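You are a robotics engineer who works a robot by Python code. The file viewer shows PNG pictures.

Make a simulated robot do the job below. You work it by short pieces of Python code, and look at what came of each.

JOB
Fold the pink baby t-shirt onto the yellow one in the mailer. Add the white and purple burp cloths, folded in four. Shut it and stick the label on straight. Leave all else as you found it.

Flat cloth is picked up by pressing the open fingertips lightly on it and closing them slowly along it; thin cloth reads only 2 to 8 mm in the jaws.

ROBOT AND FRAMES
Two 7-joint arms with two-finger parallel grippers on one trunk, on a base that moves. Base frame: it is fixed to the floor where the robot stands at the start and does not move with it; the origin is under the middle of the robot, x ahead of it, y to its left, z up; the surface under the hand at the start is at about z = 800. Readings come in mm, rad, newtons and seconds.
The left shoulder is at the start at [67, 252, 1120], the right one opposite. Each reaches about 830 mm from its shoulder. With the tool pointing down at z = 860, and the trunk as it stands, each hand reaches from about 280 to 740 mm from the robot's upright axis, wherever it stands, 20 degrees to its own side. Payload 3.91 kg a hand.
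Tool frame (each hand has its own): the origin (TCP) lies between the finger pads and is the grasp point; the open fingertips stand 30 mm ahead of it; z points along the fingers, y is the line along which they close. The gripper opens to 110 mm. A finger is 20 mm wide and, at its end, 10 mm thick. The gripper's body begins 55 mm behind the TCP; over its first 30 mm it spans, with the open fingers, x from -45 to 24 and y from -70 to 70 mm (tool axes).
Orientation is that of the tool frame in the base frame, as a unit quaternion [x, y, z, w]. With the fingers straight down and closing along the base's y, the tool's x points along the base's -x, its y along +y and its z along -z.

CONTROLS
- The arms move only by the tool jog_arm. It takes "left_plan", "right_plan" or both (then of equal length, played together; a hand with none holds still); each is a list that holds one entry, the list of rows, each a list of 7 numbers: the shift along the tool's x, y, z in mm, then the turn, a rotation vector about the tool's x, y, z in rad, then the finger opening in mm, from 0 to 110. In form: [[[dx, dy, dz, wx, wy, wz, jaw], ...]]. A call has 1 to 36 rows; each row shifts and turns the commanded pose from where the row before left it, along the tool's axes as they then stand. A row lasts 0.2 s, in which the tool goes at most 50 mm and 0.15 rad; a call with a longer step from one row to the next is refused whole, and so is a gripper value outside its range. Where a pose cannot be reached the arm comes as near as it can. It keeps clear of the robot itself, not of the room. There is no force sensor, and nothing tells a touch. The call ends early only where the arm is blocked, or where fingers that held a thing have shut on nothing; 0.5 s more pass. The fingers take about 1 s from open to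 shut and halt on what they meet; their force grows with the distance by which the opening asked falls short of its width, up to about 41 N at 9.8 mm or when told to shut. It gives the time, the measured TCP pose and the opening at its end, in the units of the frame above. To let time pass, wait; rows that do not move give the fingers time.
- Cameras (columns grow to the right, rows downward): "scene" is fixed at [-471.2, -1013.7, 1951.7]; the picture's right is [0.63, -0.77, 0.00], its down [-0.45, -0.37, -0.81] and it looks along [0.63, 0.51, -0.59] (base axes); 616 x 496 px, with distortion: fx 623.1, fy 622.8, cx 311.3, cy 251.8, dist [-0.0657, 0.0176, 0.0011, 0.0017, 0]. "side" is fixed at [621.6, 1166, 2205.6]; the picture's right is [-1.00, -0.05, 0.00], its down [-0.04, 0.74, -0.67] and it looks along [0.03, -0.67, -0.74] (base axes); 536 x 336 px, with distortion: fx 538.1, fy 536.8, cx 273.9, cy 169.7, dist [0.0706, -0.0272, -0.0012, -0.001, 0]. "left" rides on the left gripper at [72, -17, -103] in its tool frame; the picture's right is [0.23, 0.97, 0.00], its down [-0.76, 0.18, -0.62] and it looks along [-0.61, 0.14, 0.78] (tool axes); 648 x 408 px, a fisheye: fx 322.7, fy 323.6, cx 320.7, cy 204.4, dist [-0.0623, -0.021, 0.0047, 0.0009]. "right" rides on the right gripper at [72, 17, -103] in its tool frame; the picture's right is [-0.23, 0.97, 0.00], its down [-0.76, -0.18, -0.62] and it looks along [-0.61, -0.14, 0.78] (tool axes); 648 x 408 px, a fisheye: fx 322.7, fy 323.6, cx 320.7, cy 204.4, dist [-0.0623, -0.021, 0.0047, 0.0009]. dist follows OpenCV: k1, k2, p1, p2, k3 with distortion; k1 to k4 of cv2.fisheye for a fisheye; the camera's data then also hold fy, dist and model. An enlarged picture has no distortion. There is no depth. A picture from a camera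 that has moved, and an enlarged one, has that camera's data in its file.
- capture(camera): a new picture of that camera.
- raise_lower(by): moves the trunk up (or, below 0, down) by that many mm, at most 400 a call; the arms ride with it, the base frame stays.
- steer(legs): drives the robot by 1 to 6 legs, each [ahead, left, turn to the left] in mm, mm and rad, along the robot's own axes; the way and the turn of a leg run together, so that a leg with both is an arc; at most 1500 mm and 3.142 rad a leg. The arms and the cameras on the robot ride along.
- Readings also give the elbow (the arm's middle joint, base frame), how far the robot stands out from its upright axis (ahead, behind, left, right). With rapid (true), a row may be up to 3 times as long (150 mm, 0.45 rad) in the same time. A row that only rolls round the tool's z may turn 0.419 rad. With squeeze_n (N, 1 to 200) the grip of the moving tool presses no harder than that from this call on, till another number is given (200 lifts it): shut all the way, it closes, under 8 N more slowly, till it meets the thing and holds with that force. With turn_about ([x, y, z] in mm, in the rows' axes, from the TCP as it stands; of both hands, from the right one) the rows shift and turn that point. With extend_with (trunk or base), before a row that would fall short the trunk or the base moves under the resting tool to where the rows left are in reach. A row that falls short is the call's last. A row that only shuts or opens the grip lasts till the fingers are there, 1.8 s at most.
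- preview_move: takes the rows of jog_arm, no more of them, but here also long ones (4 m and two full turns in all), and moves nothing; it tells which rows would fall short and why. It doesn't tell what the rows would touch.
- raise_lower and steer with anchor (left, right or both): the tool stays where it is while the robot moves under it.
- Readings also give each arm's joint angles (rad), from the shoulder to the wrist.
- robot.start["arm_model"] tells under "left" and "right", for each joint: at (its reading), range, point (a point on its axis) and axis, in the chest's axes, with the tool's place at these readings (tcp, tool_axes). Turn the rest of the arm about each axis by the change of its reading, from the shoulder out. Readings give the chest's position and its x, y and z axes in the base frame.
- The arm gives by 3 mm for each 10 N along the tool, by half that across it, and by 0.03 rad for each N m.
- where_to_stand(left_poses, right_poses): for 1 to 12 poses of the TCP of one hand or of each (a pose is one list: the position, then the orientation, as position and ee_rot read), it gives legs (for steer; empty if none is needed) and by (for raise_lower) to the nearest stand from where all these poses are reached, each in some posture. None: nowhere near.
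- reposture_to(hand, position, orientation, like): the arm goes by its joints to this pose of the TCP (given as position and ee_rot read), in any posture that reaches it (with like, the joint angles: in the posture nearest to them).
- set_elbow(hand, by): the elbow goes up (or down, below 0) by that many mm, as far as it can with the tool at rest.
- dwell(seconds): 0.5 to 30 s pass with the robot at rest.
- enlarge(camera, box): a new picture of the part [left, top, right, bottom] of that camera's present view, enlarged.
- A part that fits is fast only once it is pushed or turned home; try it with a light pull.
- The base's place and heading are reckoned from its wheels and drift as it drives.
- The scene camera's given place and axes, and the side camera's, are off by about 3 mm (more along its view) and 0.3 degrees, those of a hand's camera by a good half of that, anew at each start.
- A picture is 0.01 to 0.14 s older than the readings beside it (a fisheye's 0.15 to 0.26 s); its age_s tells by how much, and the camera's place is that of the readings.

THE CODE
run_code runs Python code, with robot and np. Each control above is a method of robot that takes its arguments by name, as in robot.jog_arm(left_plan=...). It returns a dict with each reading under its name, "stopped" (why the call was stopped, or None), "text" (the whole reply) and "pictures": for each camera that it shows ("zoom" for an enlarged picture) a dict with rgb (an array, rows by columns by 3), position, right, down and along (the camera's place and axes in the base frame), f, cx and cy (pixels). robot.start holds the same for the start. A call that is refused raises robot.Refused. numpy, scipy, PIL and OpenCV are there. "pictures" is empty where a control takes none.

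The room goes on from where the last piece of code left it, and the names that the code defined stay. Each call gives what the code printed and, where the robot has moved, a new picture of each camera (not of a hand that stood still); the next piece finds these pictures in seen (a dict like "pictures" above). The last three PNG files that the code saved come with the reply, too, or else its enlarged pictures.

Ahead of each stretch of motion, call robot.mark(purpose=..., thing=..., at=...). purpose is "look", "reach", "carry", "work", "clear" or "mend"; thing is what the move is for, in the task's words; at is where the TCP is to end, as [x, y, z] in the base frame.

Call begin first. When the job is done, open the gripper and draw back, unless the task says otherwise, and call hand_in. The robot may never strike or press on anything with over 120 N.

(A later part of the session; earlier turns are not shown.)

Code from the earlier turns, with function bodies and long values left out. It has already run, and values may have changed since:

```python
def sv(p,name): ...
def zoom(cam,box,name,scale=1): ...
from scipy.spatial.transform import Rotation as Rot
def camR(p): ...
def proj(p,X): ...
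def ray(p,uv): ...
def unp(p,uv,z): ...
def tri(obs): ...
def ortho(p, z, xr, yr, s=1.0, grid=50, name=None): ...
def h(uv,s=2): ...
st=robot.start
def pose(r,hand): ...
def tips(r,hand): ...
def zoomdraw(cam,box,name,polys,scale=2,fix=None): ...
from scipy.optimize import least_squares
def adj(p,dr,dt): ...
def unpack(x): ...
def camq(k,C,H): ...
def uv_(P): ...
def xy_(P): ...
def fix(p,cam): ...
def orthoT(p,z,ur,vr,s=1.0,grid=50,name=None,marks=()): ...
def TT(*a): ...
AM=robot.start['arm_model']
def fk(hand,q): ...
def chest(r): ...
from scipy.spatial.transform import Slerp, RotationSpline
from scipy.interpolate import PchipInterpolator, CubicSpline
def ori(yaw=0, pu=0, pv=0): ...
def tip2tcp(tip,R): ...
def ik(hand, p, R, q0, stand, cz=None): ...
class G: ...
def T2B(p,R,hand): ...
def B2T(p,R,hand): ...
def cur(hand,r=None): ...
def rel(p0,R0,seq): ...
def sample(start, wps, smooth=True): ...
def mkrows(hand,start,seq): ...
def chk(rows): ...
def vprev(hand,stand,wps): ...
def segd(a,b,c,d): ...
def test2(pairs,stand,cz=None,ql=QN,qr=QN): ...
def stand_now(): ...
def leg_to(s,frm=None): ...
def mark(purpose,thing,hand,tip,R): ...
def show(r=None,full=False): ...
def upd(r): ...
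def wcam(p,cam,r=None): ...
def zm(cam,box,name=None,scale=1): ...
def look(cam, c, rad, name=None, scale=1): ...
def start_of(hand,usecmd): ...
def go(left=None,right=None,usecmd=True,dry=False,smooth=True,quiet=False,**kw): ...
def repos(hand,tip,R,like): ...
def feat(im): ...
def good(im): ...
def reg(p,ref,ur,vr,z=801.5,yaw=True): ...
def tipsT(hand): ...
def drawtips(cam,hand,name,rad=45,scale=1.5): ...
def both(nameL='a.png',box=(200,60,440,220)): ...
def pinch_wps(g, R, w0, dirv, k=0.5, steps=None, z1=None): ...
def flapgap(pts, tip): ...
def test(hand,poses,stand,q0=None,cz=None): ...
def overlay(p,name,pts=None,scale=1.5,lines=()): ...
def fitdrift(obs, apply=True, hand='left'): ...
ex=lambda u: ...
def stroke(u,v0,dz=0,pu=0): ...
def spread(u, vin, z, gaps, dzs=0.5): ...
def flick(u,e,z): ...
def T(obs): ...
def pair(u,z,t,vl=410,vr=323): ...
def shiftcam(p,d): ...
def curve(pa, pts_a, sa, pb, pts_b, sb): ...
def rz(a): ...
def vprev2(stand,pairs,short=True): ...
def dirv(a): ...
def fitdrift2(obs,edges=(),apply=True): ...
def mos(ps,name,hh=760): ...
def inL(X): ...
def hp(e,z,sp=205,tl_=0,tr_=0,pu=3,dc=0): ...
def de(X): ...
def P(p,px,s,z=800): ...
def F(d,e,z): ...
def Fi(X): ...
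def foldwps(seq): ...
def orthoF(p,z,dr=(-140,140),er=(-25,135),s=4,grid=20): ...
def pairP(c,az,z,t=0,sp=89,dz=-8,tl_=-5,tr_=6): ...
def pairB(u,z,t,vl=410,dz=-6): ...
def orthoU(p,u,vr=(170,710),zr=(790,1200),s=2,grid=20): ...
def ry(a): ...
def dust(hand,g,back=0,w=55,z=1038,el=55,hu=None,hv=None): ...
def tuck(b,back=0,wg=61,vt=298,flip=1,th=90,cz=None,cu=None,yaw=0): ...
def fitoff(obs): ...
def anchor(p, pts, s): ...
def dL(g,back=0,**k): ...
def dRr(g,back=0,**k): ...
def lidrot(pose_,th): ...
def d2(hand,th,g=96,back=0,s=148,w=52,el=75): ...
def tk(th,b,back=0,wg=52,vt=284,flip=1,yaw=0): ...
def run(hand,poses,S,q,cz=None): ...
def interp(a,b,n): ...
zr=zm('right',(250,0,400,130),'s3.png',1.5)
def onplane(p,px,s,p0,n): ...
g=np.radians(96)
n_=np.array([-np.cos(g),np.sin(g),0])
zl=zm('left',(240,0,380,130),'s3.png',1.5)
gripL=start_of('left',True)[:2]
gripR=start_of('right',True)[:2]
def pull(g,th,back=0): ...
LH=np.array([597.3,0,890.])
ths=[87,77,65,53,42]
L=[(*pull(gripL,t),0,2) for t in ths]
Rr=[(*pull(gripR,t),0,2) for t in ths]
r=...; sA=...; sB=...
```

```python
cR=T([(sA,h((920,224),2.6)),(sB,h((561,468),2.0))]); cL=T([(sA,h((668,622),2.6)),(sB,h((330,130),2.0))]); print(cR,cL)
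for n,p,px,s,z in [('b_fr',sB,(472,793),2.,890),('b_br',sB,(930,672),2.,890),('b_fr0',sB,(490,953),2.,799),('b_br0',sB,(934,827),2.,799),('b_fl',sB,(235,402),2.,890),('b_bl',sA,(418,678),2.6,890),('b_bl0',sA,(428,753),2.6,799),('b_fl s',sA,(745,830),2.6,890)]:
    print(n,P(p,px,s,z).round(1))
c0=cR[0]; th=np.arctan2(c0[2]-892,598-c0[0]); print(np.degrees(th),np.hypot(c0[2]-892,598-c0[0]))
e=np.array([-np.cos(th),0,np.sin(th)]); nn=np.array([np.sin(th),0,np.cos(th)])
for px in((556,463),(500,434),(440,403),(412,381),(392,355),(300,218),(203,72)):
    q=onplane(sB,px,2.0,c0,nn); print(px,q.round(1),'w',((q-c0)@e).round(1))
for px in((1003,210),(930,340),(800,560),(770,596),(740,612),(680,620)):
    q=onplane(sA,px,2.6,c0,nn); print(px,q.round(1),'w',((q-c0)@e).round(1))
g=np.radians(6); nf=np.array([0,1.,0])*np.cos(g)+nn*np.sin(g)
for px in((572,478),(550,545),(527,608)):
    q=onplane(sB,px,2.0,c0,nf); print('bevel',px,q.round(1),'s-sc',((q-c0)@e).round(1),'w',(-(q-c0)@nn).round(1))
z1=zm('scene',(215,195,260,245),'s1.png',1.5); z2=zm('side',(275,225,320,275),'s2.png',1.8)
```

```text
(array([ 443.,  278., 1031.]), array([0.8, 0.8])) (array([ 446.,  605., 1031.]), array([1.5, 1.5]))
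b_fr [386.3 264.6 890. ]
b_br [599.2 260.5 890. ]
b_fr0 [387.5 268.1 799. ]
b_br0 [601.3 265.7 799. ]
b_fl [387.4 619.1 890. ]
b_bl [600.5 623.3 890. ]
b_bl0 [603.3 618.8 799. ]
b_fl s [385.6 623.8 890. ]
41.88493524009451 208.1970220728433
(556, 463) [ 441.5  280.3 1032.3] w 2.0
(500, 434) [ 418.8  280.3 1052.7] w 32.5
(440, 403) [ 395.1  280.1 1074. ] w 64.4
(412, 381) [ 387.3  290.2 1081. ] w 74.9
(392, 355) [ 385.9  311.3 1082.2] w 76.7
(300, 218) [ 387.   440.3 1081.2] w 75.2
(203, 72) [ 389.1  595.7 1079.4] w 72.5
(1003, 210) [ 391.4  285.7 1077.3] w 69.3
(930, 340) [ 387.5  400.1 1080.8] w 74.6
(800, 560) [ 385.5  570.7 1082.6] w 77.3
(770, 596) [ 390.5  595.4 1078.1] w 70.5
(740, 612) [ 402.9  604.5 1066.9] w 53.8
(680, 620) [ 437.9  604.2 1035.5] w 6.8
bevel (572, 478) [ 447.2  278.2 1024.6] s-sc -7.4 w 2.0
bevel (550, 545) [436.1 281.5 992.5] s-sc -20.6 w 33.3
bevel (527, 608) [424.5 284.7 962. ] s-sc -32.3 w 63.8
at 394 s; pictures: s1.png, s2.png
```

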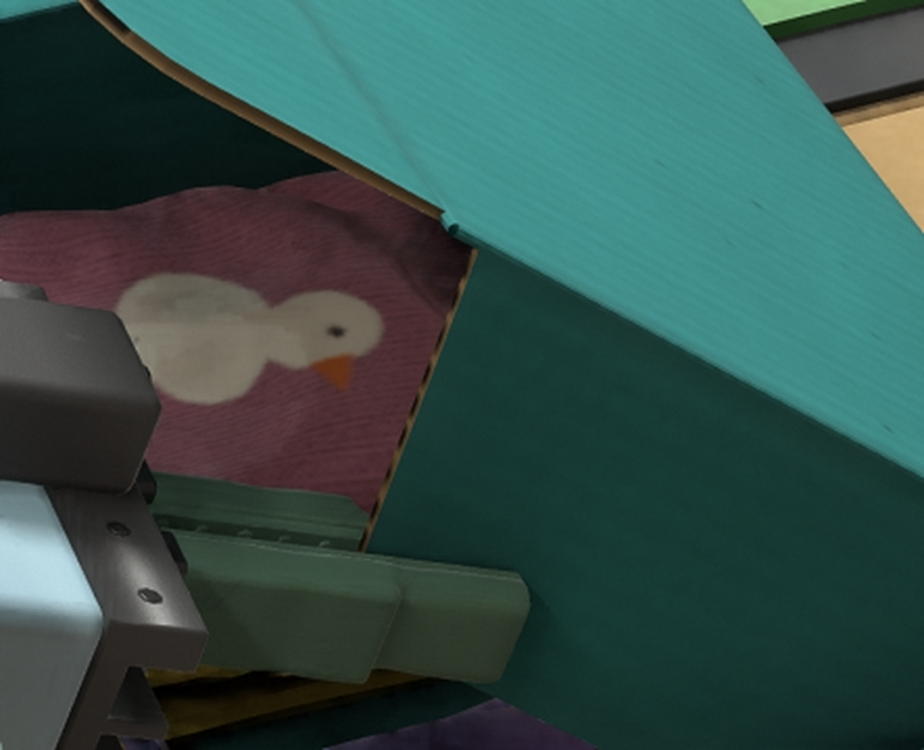

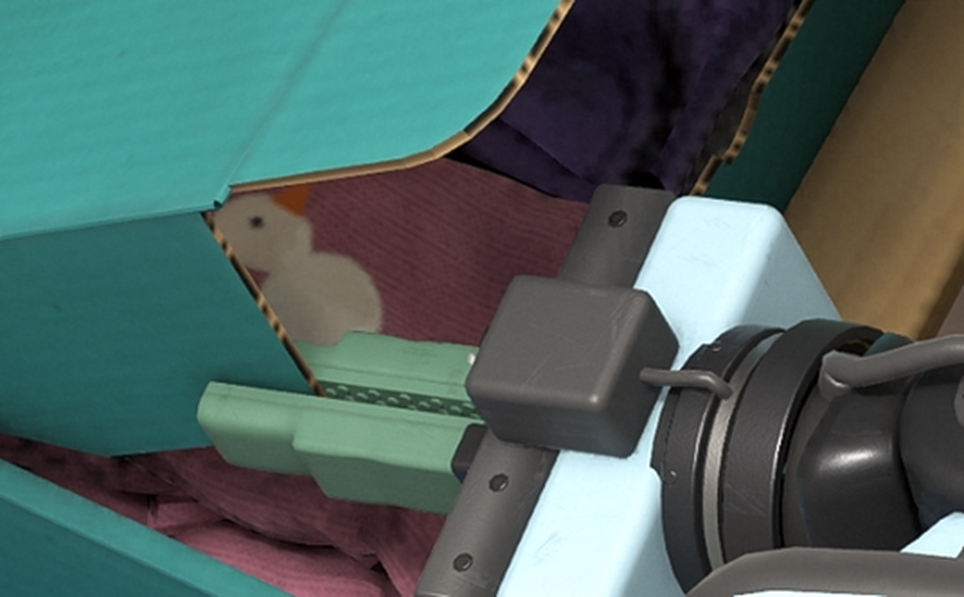

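```python
LH=np.array([599.,0,890.]); SCR=207.5
def tk(th,b,back=0,wg=50,vt=282,dn=0):
    # right hand along +v on the front flap; th lid angle, b fold
    t=np.radians(th); C=LH+SCR*np.array([-np.cos(t),0,np.sin(t)]); f=np.radians(th-b); e=np.array([-np.cos(f),0,np.sin(f)])
    z=np.array([0,1.,0]); x=-e; R=np.c_[x,np.cross(z,x),z]
    tip=C+wg*e+dn*np.array([np.sin(f),0,np.cos(f)]); tip[1]=vt-back
    return tip,R
print(tk(42,0))
g42=pull(gripR,42); t0,R0=start_of('right',True)[:2]
t1=t0-42*R0[:,2]; t3,R3=tk(42,0,back=45)
Rm=Slerp([0,1],Rot.from_matrix([R0,R3]))
Rr=[(t0,R0,22,1),(t1,Rm(0.04).as_matrix(),24,2),(np.array([402,232,1000.]),Rm(0.45).as_matrix(),28,5),(t3,R3,32,7)]
r=go(right=Rr,dry=True)
s=sample(start_of('right',True),Rr)
for tip,R,j in s:
    cam=tip-133*R[:,2]+72*R[:,0]; rail=[tip-85*R[:,2]+a*R[:,0]+b*R[:,1] for a in(-45,24) for b in(-70,70)]
    print(tip.round(),'cam',cam.round(),'rail',[tuple(x.round().astype(int).tolist()) for x in rail if x[1]>240])
```

```text
(array([ 407.6402,  282.    , 1062.3011]), array([[ 0.7431, -0.6691,  0.    ],
       [-0.    ,  0.    ,  1.    ],
       [-0.6691, -0.7431,  0.    ]]))
right 15 rows, max step (np.float64(22.6), np.float64(0.164))
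right hand would fall short: row 12, 13, 14, 15 (row 12: joint 3, 7 at its end (1 is at the shoulder); short by 8.0 mm and 0.105 rad; another posture of the arm reaches the last pose; with extend_with the robot looks for a place from which the rows are in reach)
[448. 271. 940.] cam [297. 282. 929.] rail [(393, 339, 1022), (365, 345, 959)]
[429. 272. 947.] cam [279. 278. 932.] rail [(371, 338, 1026), (344, 343, 963)]
[409. 272. 958.] cam [259. 273. 940.] rail [(347, 337, 1035), (321, 341, 971)]
[407. 268. 966.] cam [260. 248. 936.] rail [(329, 326, 1036), (309, 325, 970)]
[405. 258. 974.] cam [265. 217. 933.] rail [(315, 307, 1035), (301, 301, 968)]
[403. 246. 983.] cam [274. 186. 932.] rail [(303, 284, 1034), (295, 275, 966)]
[402. 236. 991.] cam [287. 157. 933.] rail [(293, 262, 1032), (294, 249, 964)]
[ 402.  232. 1000.] cam [304. 136. 935.] rail [(288, 244, 1030)]
[ 402.  232. 1009.] cam [323. 123. 940.] rail []
[ 402.  232. 1017.] cam [344. 111. 947.] rail []
[ 403.  232. 1026.] cam [366. 103. 957.] rail []
[ 403.  233. 1035.] cam [390.  98. 968.] rail []
[ 404.  234. 1044.] cam [413.  96. 981.] rail []
[ 406.  235. 1053.] cam [438.  98. 997.] rail []
[ 408.  237. 1062.] cam [ 461.  104. 1014.] rail []
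at 394 s; pictures: scene, side
```

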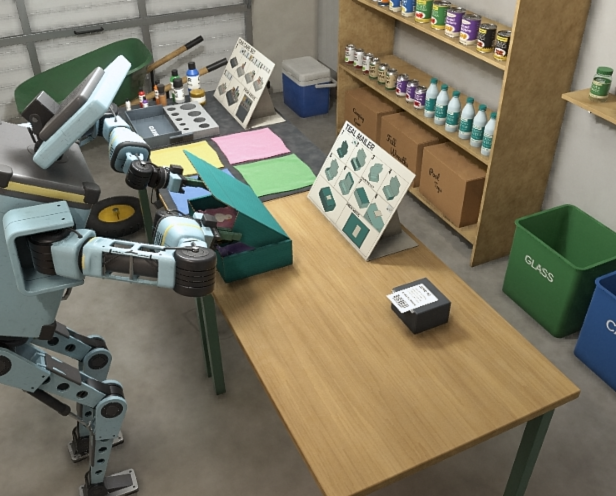

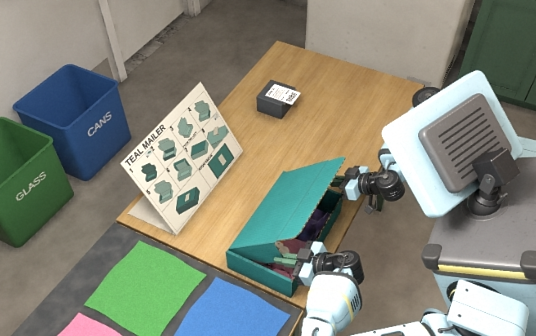

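```python
S2=stand_now(); print(S2)
def chest_rel():
    x,y,hd=G.last['robot x, y, heading']; Rb=Rot.from_euler('z',hd).as_matrix(); cp,cR=chest(G.last)
    return Rb.T@(cp-np.array([x,y,0])),Rb.T@cR
CZ=chest_rel(); print(CZ,chest(st))
def fkT(hand,q,stand=None,cz=None):
    stand=S2 if stand is None else stand; cp,cR=CZ if cz is None else cz
    Rs=Rot.from_euler('z',stand[2],degrees=True).as_matrix(); o=np.array([stand[0],stand[1],0.])
    a,b,pts=fk(hand,q); R=Rs@cR@b; p=Rs@(cR@a+cp)+o
    return p+30*R[:,2],R
qn=np.array(G.last['right_joint angles']); print(fkT('right',qn)[0],cur('right')[0])
qa,*_=ik('right',tip2tcp(t1,R0),R0,qn,S2,CZ); print(qa.round(2))
qb,e,er,_=ik('right',tip2tcp(t3,R3),R3,np.array([1.6,1.1,-1.15,1.76,-0.1,1.0,0.94]),S2,CZ); print(qb.round(2),e,er)
for f in np.linspace(0,1,11):
    tip,R=fkT('right',qa+(qb-qa)*f); print(round(f,1),tip.round(),R[:,2].round(2),R[:,0].round(2))
```

```text
[-106.951   417.6492    0.5507]
(array([  47.2446,    1.0945, 1132.9   ]), array([[ 0.8835, -0.002 ,  0.4683],
       [ 0.0017,  1.    ,  0.0009],
       [-0.4684, -0.0001,  0.8835]])) (array([  49.5,    0.1, 1129.4]), array([[ 0.881 ,  0.    ,  0.4731],
       [ 0.    ,  1.    ,  0.    ],
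       [-0.4731,  0.    ,  0.881 ]]))
[448.5091 270.0954 941.4425] [447.9693 270.711  941.0021]
[ 2.    0.71 -1.81  2.42  0.2  -1.7   1.88]
[ 1.6   1.1  -1.14  1.67 -0.22  1.04  0.77] 0.0007038998372562689 5.35825021533533e-06
0.0 [409. 272. 958.] [ 0.91 -0.03 -0.41] [-0.4   0.1  -0.91]
0.1 [436. 305. 963.] [ 0.91  0.16 -0.39] [-0.4   0.06 -0.91]
0.2 [458. 330. 977.] [ 0.88  0.33 -0.33] [-0.36  0.02 -0.93]
0.3 [475. 347. 996.] [ 0.84  0.48 -0.25] [-0.27 -0.03 -0.96]
0.4 [ 485.  356. 1016.] [ 0.77  0.62 -0.17] [-0.15 -0.08 -0.99]
0.5 [ 488.  355. 1036.] [ 0.68  0.73 -0.08] [ 0.   -0.11 -0.99]
0.6 [ 484.  347. 1052.] [ 0.57  0.82 -0.02] [ 0.17 -0.13 -0.98]
0.7 [ 473.  330. 1063.] [0.44 0.9  0.03] [ 0.33 -0.13 -0.93]
0.8 [ 457.  306. 1068.] [0.3  0.95 0.04] [ 0.49 -0.11 -0.86]
0.9 [ 435.  275. 1067.] [0.15 0.99 0.03] [ 0.63 -0.07 -0.77]
1.0 [ 408.  237. 1062.] [-0.  1. -0.] [ 0.74  0.   -0.67]
at 394 s; pictures: none, as the robot has not moved
```

```python
def shaped(hand,qa,qb,tips,fs):
    out=[]; 
    for tip,f in zip(tips,fs):
        qt=qa+(qb-qa)*f
        def F(q):
            a,R=fkT(hand,q); return np.r_[a-tip,300*(q[4:]-qt[4:]),100*(q[2]-qt[2]),2*(q-qt)]
        rg=np.array(AM[hand]['range']); s=least_squares(F,np.clip(qt,rg[:,0]+.07,rg[:,1]-.07),bounds=(rg[:,0]+.06,rg[:,1]-.06))
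        out.append((s.x,fkT(hand,s.x)[1]))
    return out
n=14
tips=PchipInterpolator([0,5,n],np.array([t1,[404,236,1000.],t3]))(np.arange(1,n+1))
sh=shaped('right',qa,qb,tips,np.arange(1,n+1)/n)
for tip,(q,R) in zip(tips,sh): print(tip.round(),q.round(2),R[:,2].round(2),(tip-133*R[:,2]+72*R[:,0]).round())
Rr=[(t0,R0,22,1),(t1,R0,24,2)]+[(tip,R,24+8*i/n,1) for i,(tip,(q,R)) in enumerate(zip(tips,sh))][:-1]+[(t3,R3,32,1)]
r=go(right=Rr,dry=True)
r=go(right=Rr+[(*tk(42,0),20,2),(*tk(42,40),20,6),(*tk(30,98),20,9)],dry=True)
```

```text
[408. 262. 966.] [ 1.97  0.85 -1.76  2.45  0.18 -1.5   1.8 ] [ 0.91  0.08 -0.41] [257. 258. 955.]
[406. 252. 975.] [ 1.94  0.96 -1.72  2.45  0.15 -1.31  1.72] [ 0.91  0.18 -0.38] [257. 234. 961.]
[405. 244. 984.] [ 1.89  1.08 -1.67  2.45  0.12 -1.11  1.64] [ 0.9   0.27 -0.35] [259. 211. 964.]
[404. 238. 992.] [ 1.85  1.18 -1.62  2.45  0.08 -0.91  1.56] [ 0.88  0.37 -0.31] [264. 189. 965.]
[ 404.  236. 1000.] [ 1.81  1.27 -1.57  2.45  0.05 -0.71  1.49] [ 0.85  0.46 -0.26] [272. 170. 965.]
[ 404.  236. 1008.] [ 1.76  1.33 -1.53  2.43  0.02 -0.52  1.41] [ 0.8   0.55 -0.21] [284. 154. 966.]
[ 404.  236. 1015.] [ 1.72  1.36 -1.48  2.38 -0.01 -0.33  1.33] [ 0.75  0.64 -0.17] [299. 139. 967.]
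[ 404.  236. 1022.] [ 1.69  1.38 -1.43  2.31 -0.04 -0.13  1.25] [ 0.68  0.72 -0.14] [316. 125. 970.]
[ 404.  236. 1030.] [ 1.66  1.37 -1.38  2.23 -0.07  0.06  1.17] [ 0.6  0.8 -0.1] [337. 112. 975.]
[ 405.  236. 1037.] [ 1.64  1.35 -1.34  2.13 -0.1   0.26  1.09] [ 0.5   0.86 -0.08] [359. 103. 981.]
[ 405.  236. 1043.] [ 1.62  1.31 -1.29  2.03 -0.13  0.45  1.01] [ 0.39  0.92 -0.06] [384.  97. 988.]
[ 406.  236. 1050.] [ 1.61  1.26 -1.24  1.92 -0.16  0.65  0.93] [ 0.27  0.96 -0.04] [410.  95. 996.]
[ 407.  237. 1056.] [ 1.6   1.18 -1.19  1.8  -0.19  0.84  0.85] [ 0.14  0.99 -0.02] [ 436.   98. 1005.]
[ 408.  237. 1062.] [ 1.6   1.1  -1.14  1.67 -0.22  1.04  0.77] [-0.  1. -0.] [ 461.  104. 1014.]
right 17 rows, max step (np.float64(22.6), np.float64(0.178))
right hand would fall short: row 6 (row 6: joint 4 at its end (1 is at the shoulder); short by 8.0 mm and 0.052 rad; another posture of the arm reaches the last pose; with extend_with the robot looks for a place from which the rows are in reach)
right 34 rows, max step (np.float64(22.6), np.float64(0.178))
right hand would fall short: row 6 (row 6: joint 4 at its end (1 is at the shoulder); short by 8.0 mm and 0.052 rad; another posture of the arm reaches the last pose; with extend_with the robot looks for a place from which the rows are in reach)
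at 394 s; pictures: scene, side
```

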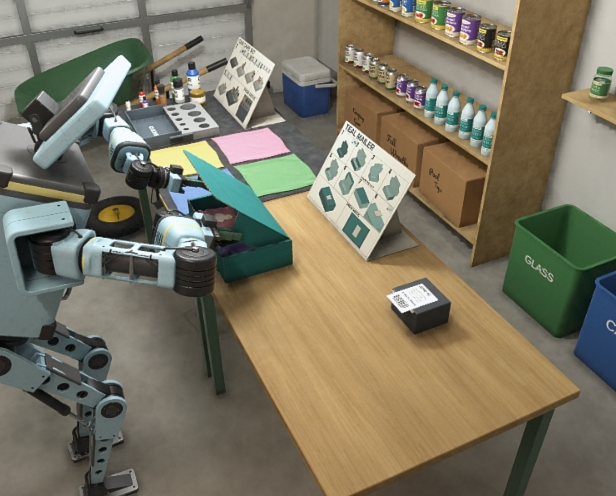

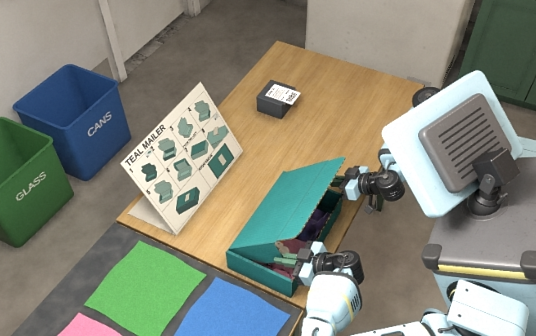

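```python
t1=t0-40*R0[:,2]
n=16
tips=PchipInterpolator([0,2,5,9,n],np.array([t1,[410,238,972.],[428,216,995.],[432,218,1025.],t3]))(np.arange(1,n+1))
fs=np.interp(np.arange(1,n+1),[0,3,8,n],[0,.25,.61,1])
sh=shaped('right',qa,qb,tips,fs)
for tip,(q,R) in zip(tips,sh): print(tip.round(),q.round(2),R[:,2].round(2),(tip-133*R[:,2]+72*R[:,0]).round())
Rr=[(t0,R0,22,1),(t1,R0,22,2)]+[(tip,R,22+10*i/n,1) for i,(tip,(q,R)) in enumerate(zip(tips,sh))][:-1]+[(t3,R3,32,1)]
r=go(right=Rr,dry=True)
r=go(right=Rr+[(*tk(42,0),20,1),(*tk(42,40),20,3),(*tk(30,98),20,5),(*tk(17,99),20,2)],dry=True)
```

```text
[410. 252. 964.] [ 1.96  0.89 -1.76  2.45  0.17 -1.47  1.79] [ 0.91  0.08 -0.41] [259. 249. 954.]
[410. 238. 972.] [ 1.91  1.03 -1.7   2.45  0.14 -1.24  1.7 ] [ 0.9   0.18 -0.38] [261. 219. 957.]
[414. 228. 980.] [ 1.86  1.16 -1.65  2.45  0.1  -1.01  1.6 ] [ 0.89  0.29 -0.34] [269. 191. 958.]
[423. 219. 987.] [ 1.82  1.25 -1.6   2.43  0.07 -0.82  1.52] [ 0.88  0.37 -0.29] [284. 168. 958.]
[428. 216. 995.] [ 1.78  1.3  -1.55  2.38  0.04 -0.62  1.44] [ 0.85  0.46 -0.25] [298. 148. 958.]
[ 430.  216. 1003.] [ 1.74  1.33 -1.5   2.33  0.01 -0.42  1.37] [ 0.81  0.55 -0.2 ] [312. 132. 959.]
[ 431.  217. 1011.] [ 1.7   1.35 -1.45  2.26 -0.02 -0.23  1.29] [ 0.75  0.64 -0.16] [328. 117. 962.]
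[ 432.  217. 1018.] [ 1.67  1.36 -1.4   2.19 -0.06 -0.03  1.21] [ 0.68  0.72 -0.13] [348. 103. 966.]
[ 432.  218. 1025.] [ 1.66  1.35 -1.37  2.13 -0.08  0.1   1.15] [ 0.62  0.78 -0.11] [362.  95. 971.]
[ 431.  219. 1031.] [ 1.64  1.33 -1.34  2.07 -0.1   0.24  1.1 ] [ 0.55  0.83 -0.09] [377.  89. 976.]
[ 430.  221. 1037.] [ 1.63  1.31 -1.31  2.   -0.12  0.37  1.04] [ 0.48  0.88 -0.07] [392.  85. 982.]
[ 427.  223. 1043.] [ 1.62  1.28 -1.27  1.94 -0.14  0.5   0.99] [ 0.4   0.92 -0.05] [407.  84. 988.]
[ 423.  226. 1048.] [ 1.62  1.24 -1.24  1.87 -0.16  0.64  0.94] [ 0.31  0.95 -0.04] [421.  85. 994.]
[ 419.  229. 1053.] [ 1.61  1.2  -1.21  1.8  -0.18  0.77  0.88] [ 0.21  0.98 -0.02] [ 435.   88. 1001.]
[ 414.  233. 1058.] [ 1.61  1.15 -1.18  1.74 -0.2   0.9   0.83] [ 0.11  0.99 -0.01] [ 449.   95. 1008.]
[ 408.  237. 1062.] [ 1.6   1.1  -1.14  1.67 -0.22  1.04  0.77] [-0.  1. -0.] [ 461.  104. 1014.]
right 19 rows, max step (np.float64(24.2), np.float64(0.164))
every row is in reach
right 30 rows, max step (np.float64(45.0), np.float64(0.244))
every row is in reach
at 394 s; pictures: scene, side
```

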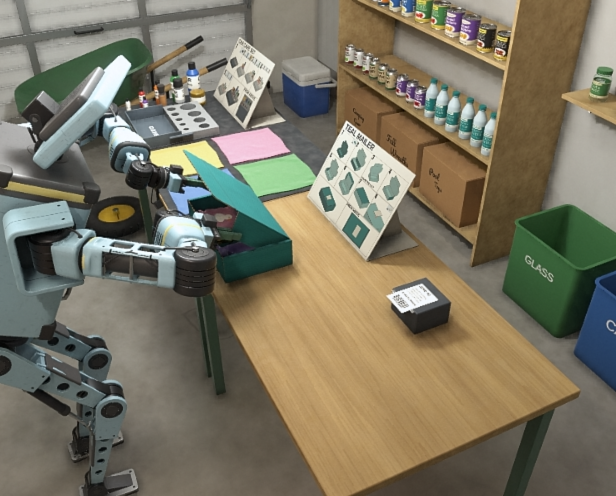

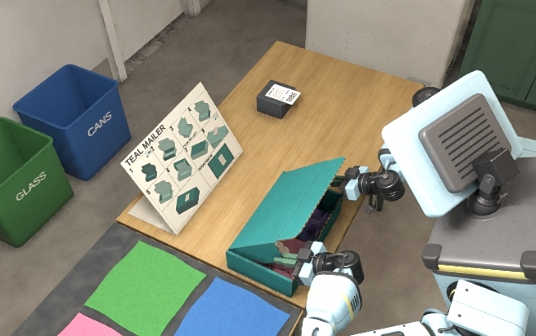

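```python
n=18; t3,R3=tk(42,0,back=38)
tips=PchipInterpolator([0,2,5,10,n],np.array([t1,[410,238,972.],[428,216,995.],[432,218,1025.],t3]))(np.arange(1,n+1))
fs=np.interp(np.arange(1,n+1),[0,3,8,n],[0,.24,.575,1])
sh=shaped('right',qa,qb,tips,fs)
Rr=[(t0,R0,22,1),(t1,R0,22,2)]+[(tip,R,22+10*i/n,1) for i,(tip,(q,R)) in enumerate(zip(tips,sh))][:-1]+[(t3,R3,32,1)]
r=go(right=Rr,dry=True)
if 'every row' in r['text']:
    mark('reach','front flap of the mailer','right',t3,R3)
    r=go(right=Rr)
    pr=wcam(robot.capture(camera='right')['pictures']['right'],'right')
    sA=zm('side',(215,115,350,290),'s1.png',2.6)
    sB=zm('scene',(185,140,305,290),'s2.png',2.0)
    mos([pr],'b.png',816)
```

```text
right 21 rows, max step (np.float64(24.1), np.float64(0.148))
every row is in reach
left tip [446.6 596.  941. ] z [ 0.914  0.026 -0.405] y [-0.063  0.995 -0.078] jaw 2.6 q [ 2.05  0.78 -1.89  2.31  0.18 -1.48  1.88]
right tip [ 407.1  243.6 1062.8] z [-0.004  1.    -0.002] y [-0.668 -0.004 -0.745] jaw 31.0 q [ 1.36  1.   -0.77  1.68 -0.46  1.08  0.97]
t 399.0 stand [-107.   417.7    0.6] chest [132.6, 405.5, 1130.7]
right meas-cmd [-0.4 -0.4  0.6] [-0.002 -0.002  0.004]
[(2.0, 1296)]
at 399 s; pictures: scene, right, side, s1.png, s2.png, b.png
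```

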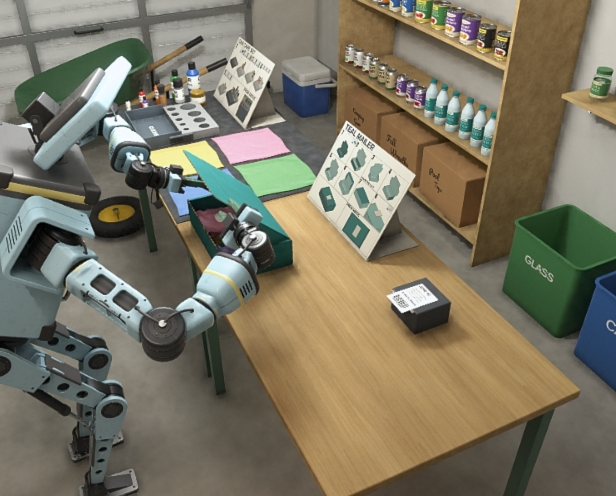

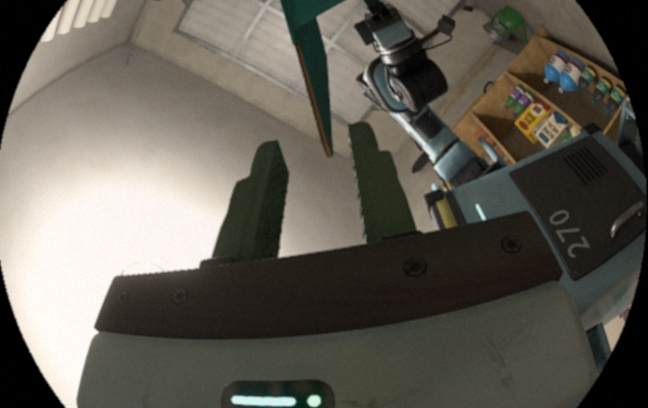

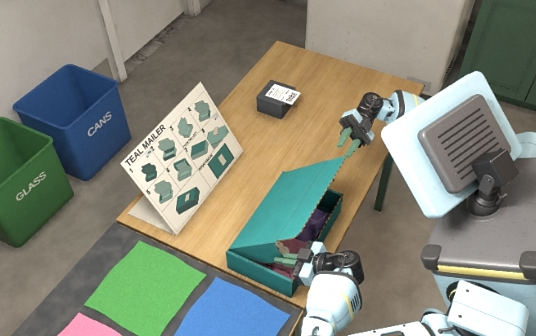

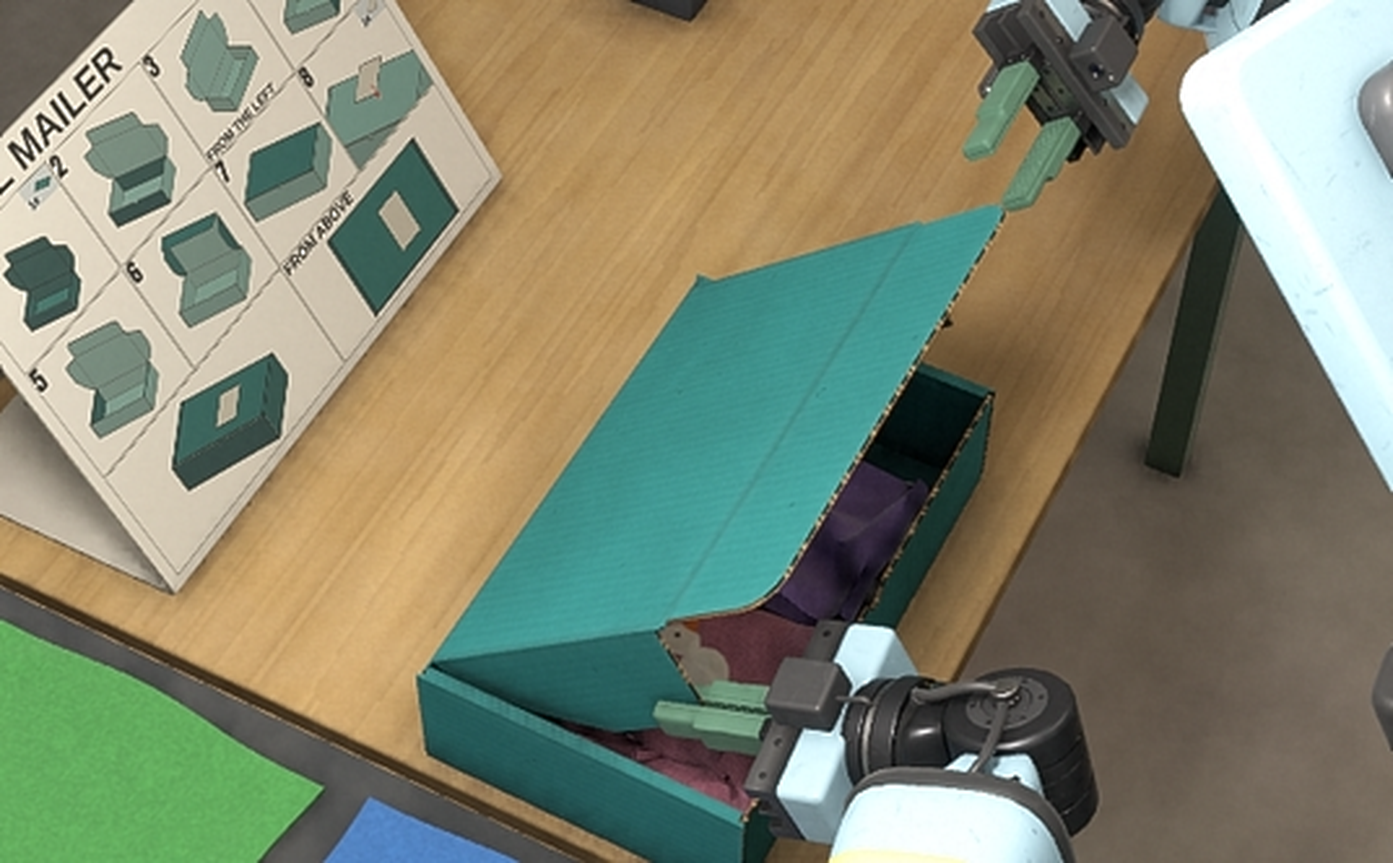

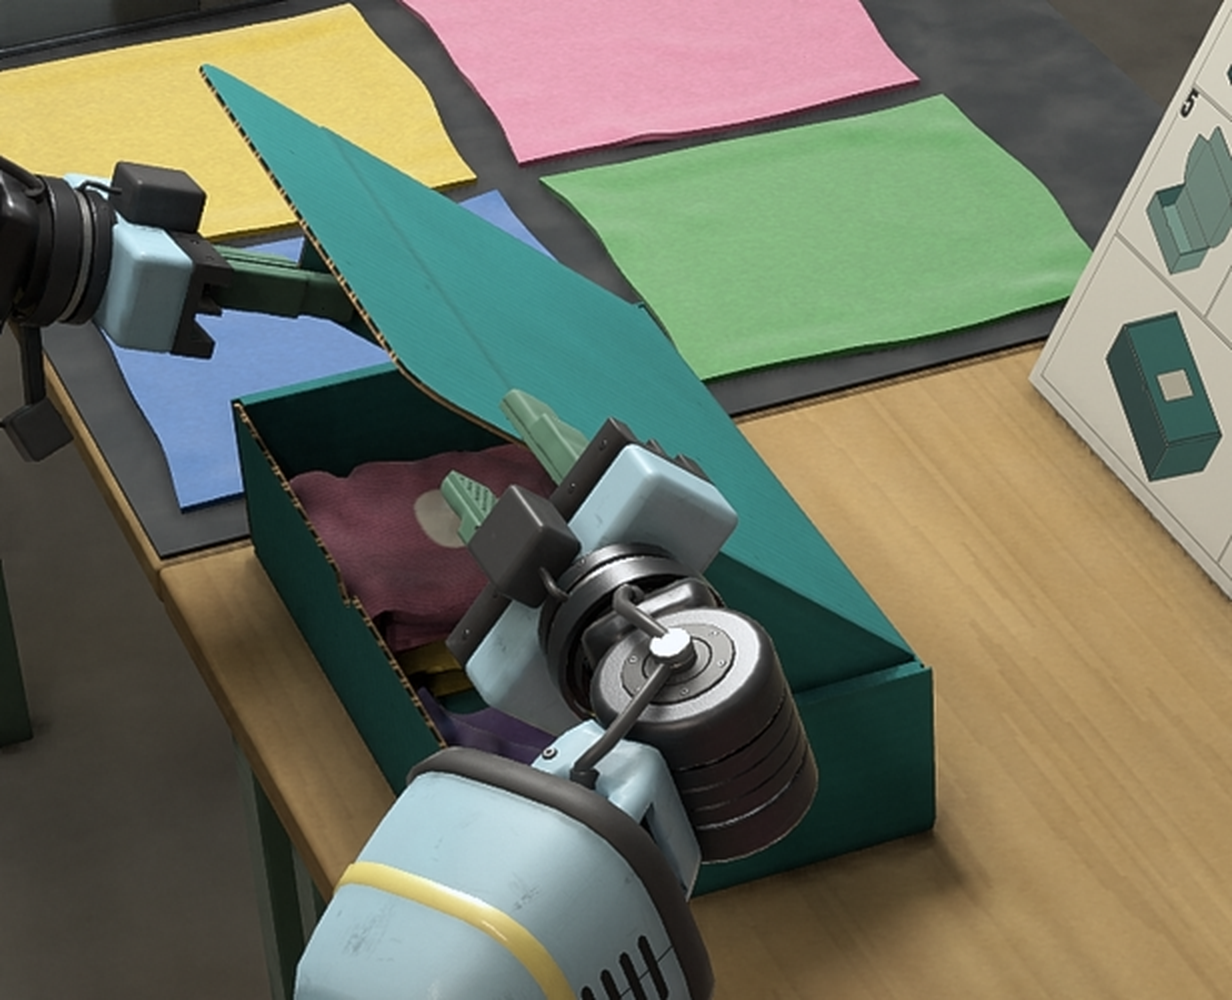

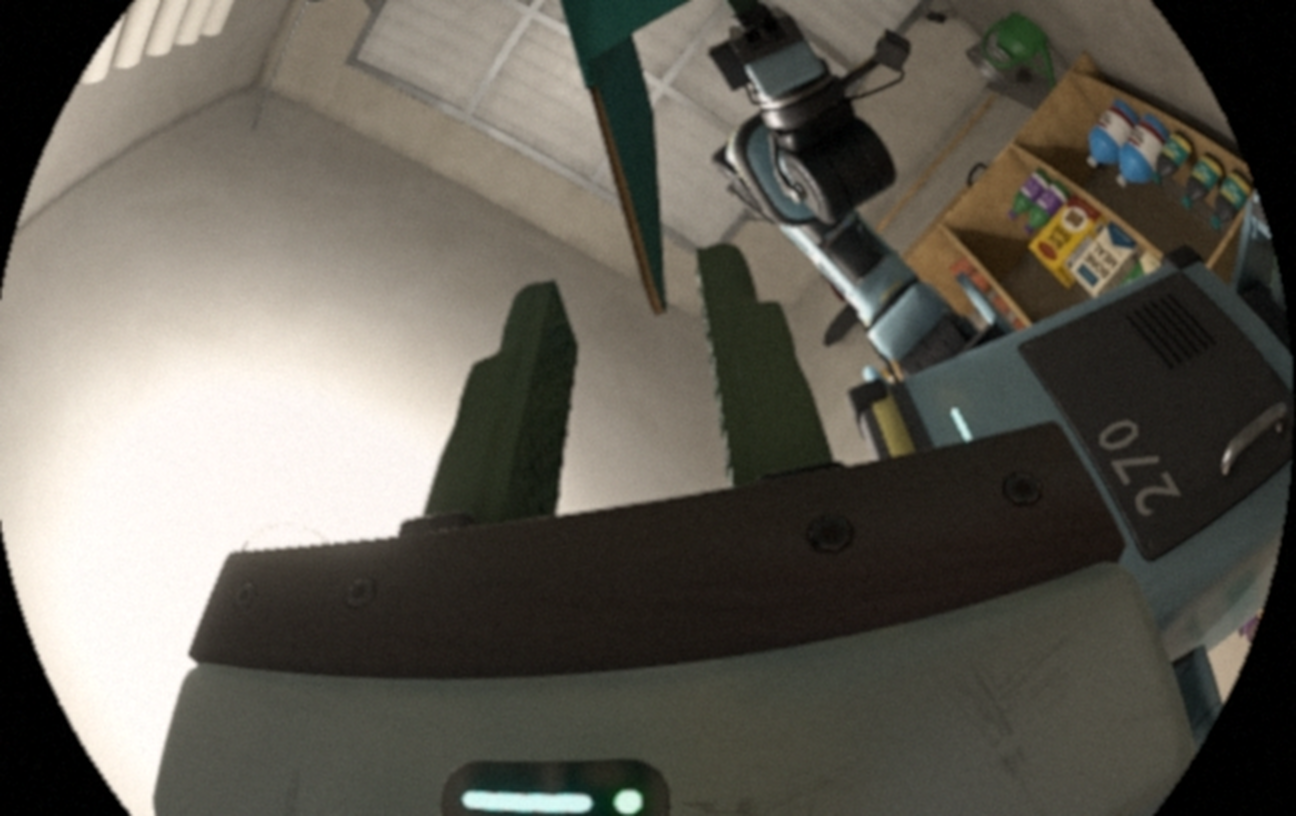

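```python
z1=zm('side',(322,125,366,170),'s1.png',2); z2=zm('scene',(212,190,256,230),'s2.png',1.6); z3=zm('right',(260,0,400,180),'s3.png',1.3)
tip,R=cur('right')[:2]; J=31
def fingerpts(tip,R,J):
    return {(sy,sx,o):tip+R[:,1]*sy*(J/2+o)+R[:,0]*sx*10 for sy in(-1,1) for sx in(-1,1) for o in(0,10)}
def drawf(p,name,scale,tip,R,J,d=(0,0,0)):
    Ls=[]
    for sy in(-1,1):
        c=lambda sx,o,b: tip+np.array(d)+R[:,1]*sy*(J/2+o)+R[:,0]*sx*10-R[:,2]*b
        Ls.append([c(-1,0,0),c(1,0,0),c(1,10,0),c(-1,10,0),c(-1,0,0)])
        for sx in(-1,1):
            for o in(0,10): Ls.append([c(sx,o,0),c(sx,o,20)])
    overlay(p,name,None,scale,Ls)
drawf(z1,'s1.png',2,tip,R,J); drawf(z2,'s2.png',1.6,tip,R,J); drawf(z3,'s3.png',1.3,tip,R,J)
```

```text
at 399 s; pictures: s1.png, s2.png, s3.png
```

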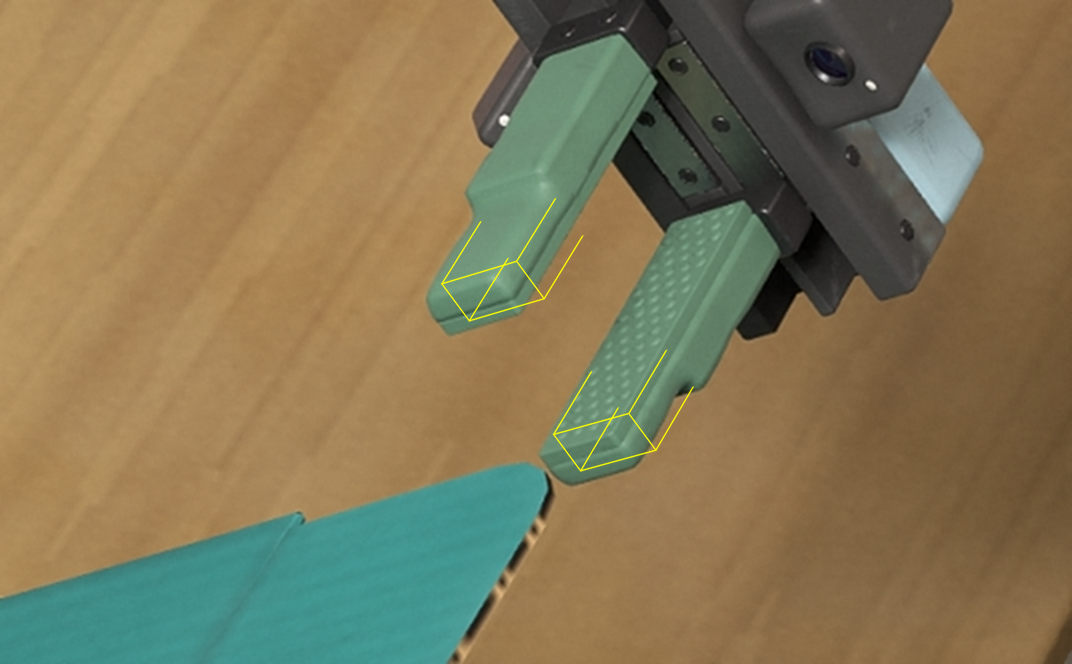

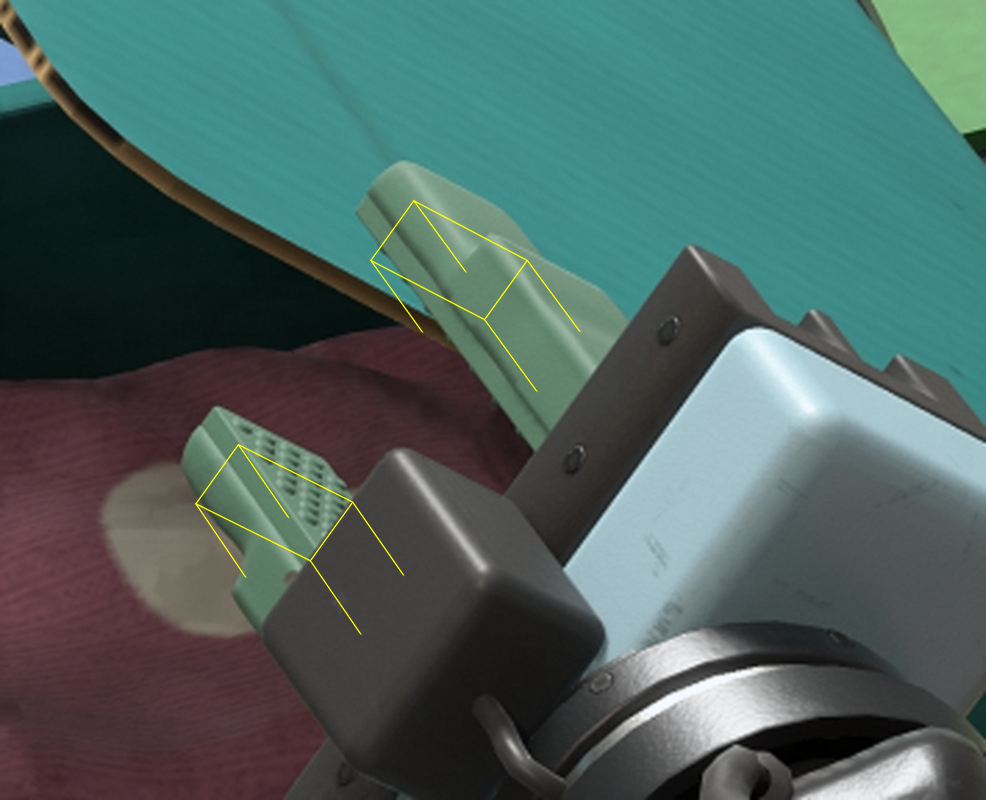

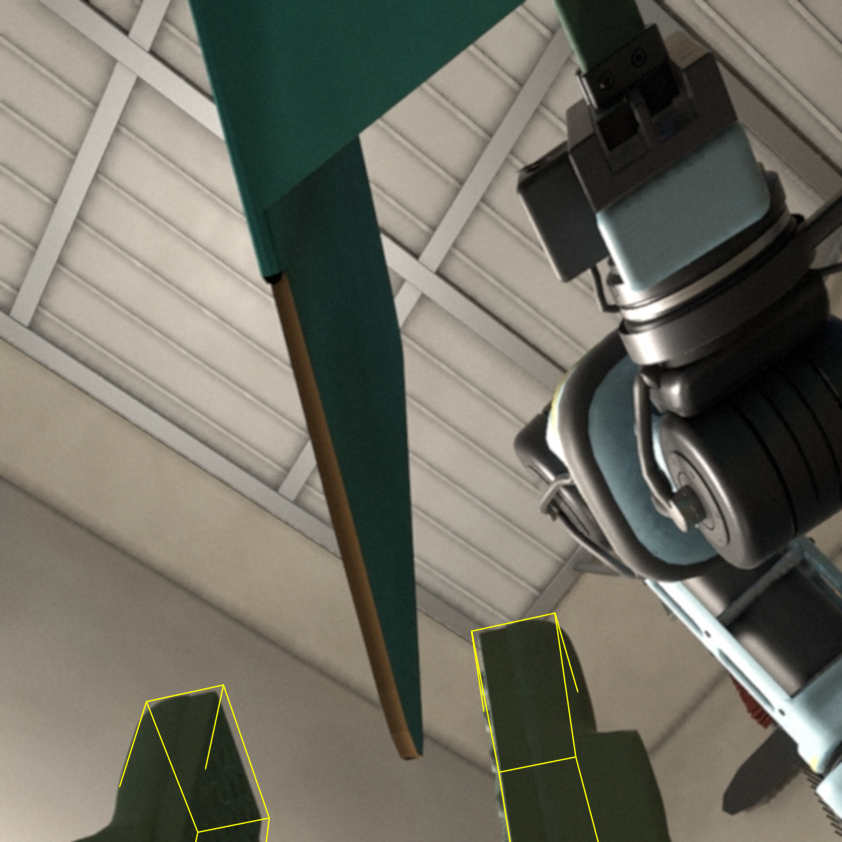

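```python
def solve_off(pt,obs):
    def F(d): return np.concatenate([((proj(p,xy_(pt+d))-proj(p,xy_(pt)))*s-np.array(dp)).ravel() for p,s,dp in obs])
    s=least_squares(F,np.zeros(3)); return s.x.round(1),s.fun.round(1)
d,res=solve_off(tip,[(z1,2,(-15,14)),(z2,1.6,(-17,-41))]); print(d,res)
ve=280.3-d[1]
pts=[onplane(z3,px,1.3,(0,ve,0),np.array([0,1.,0])) for px in((281,279),(330,470),(380,665))]
C0=LH+SCR*np.array([-np.cos(np.radians(42)),0,np.sin(np.radians(42))])
e=np.array([-np.cos(np.radians(42)),0,np.sin(np.radians(42))]); nn=np.array([np.sin(np.radians(42)),0,np.cos(np.radians(42))])
for q in pts: print(q.round(1),'along',((q-C0)@e).round(1),'normal',((q-C0)@nn).round(1))
for px in((268,210),(400,103),(522,2)):
    q=onplane(z3,px,1.3,(0,ve-4,0),np.array([0,1.,0])); print('bevel',q.round(1),'along',((q-C0)@e).round(1),'normal',((q-C0)@nn).round(1))
print('true crease -> told',cR[0]-d,C0)
```

```text
[0.4 7.2 2.3] [ 0.3  0.2  0.2 -0.1]
[ 441.3  273.1 1031.3] along 4.3 normal -0.5
[ 423.8  273.1 1046.8] along 27.6 normal -0.7
[ 402.   273.1 1066.1] along 56.8 normal -0.9
bevel [ 446.4  269.1 1025.5] along -3.5 normal -1.4
bevel [ 439.9  269.1 1008.6] along -9.9 normal -18.4
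bevel [434.5 269.1 994.1] along -15.6 normal -32.7
true crease -> told [ 442.6  270.8 1028.7] [ 444.7974    0.     1028.8446]
at 399 s; pictures: none, as the robot has not moved
```

```python
LH=np.array([442.4,0,1030.6])-SCR*e; print(LH)
tg,Rg=tk(42,0,vt=289,dn=-0.3); print(tg)
mark('reach','front flap of the mailer','right',tg,Rg)
r=go(right=[(tg,Rg,16,3),(tg,Rg,0,1)],squeeze_n=30)
pr=wcam(robot.capture(camera='right')['pictures']['right'],'right')
z1=zm('side',(316,130,360,175),'s1.png',1.6); z3=zm('right',(240,0,400,200),'s3.png',1.2)
```

```text
[596.6026   0.     891.7554]
[ 405.042   289.     1063.8336]
left tip [446.7 596.  941. ] z [ 0.914  0.026 -0.405] y [-0.063  0.995 -0.078] jaw 2.6 q [ 2.05  0.78 -1.89  2.31  0.18 -1.48  1.88]
right tip [ 404.9  288.6 1063.8] z [0.002 1.    0.003] y [-0.665  0.003 -0.747] jaw 1.9 q [ 1.38  0.94 -0.81  1.74 -0.52  0.96  1.01]
t 400.7 stand [-107.   417.7    0.6] chest [132.5, 405.4, 1130.6]
right meas-cmd [-0.3 -0.4 -0.1] [ 0.003 -0.005 -0.002]
at 401 s; pictures: scene, right, side, s1.png, s3.png
```

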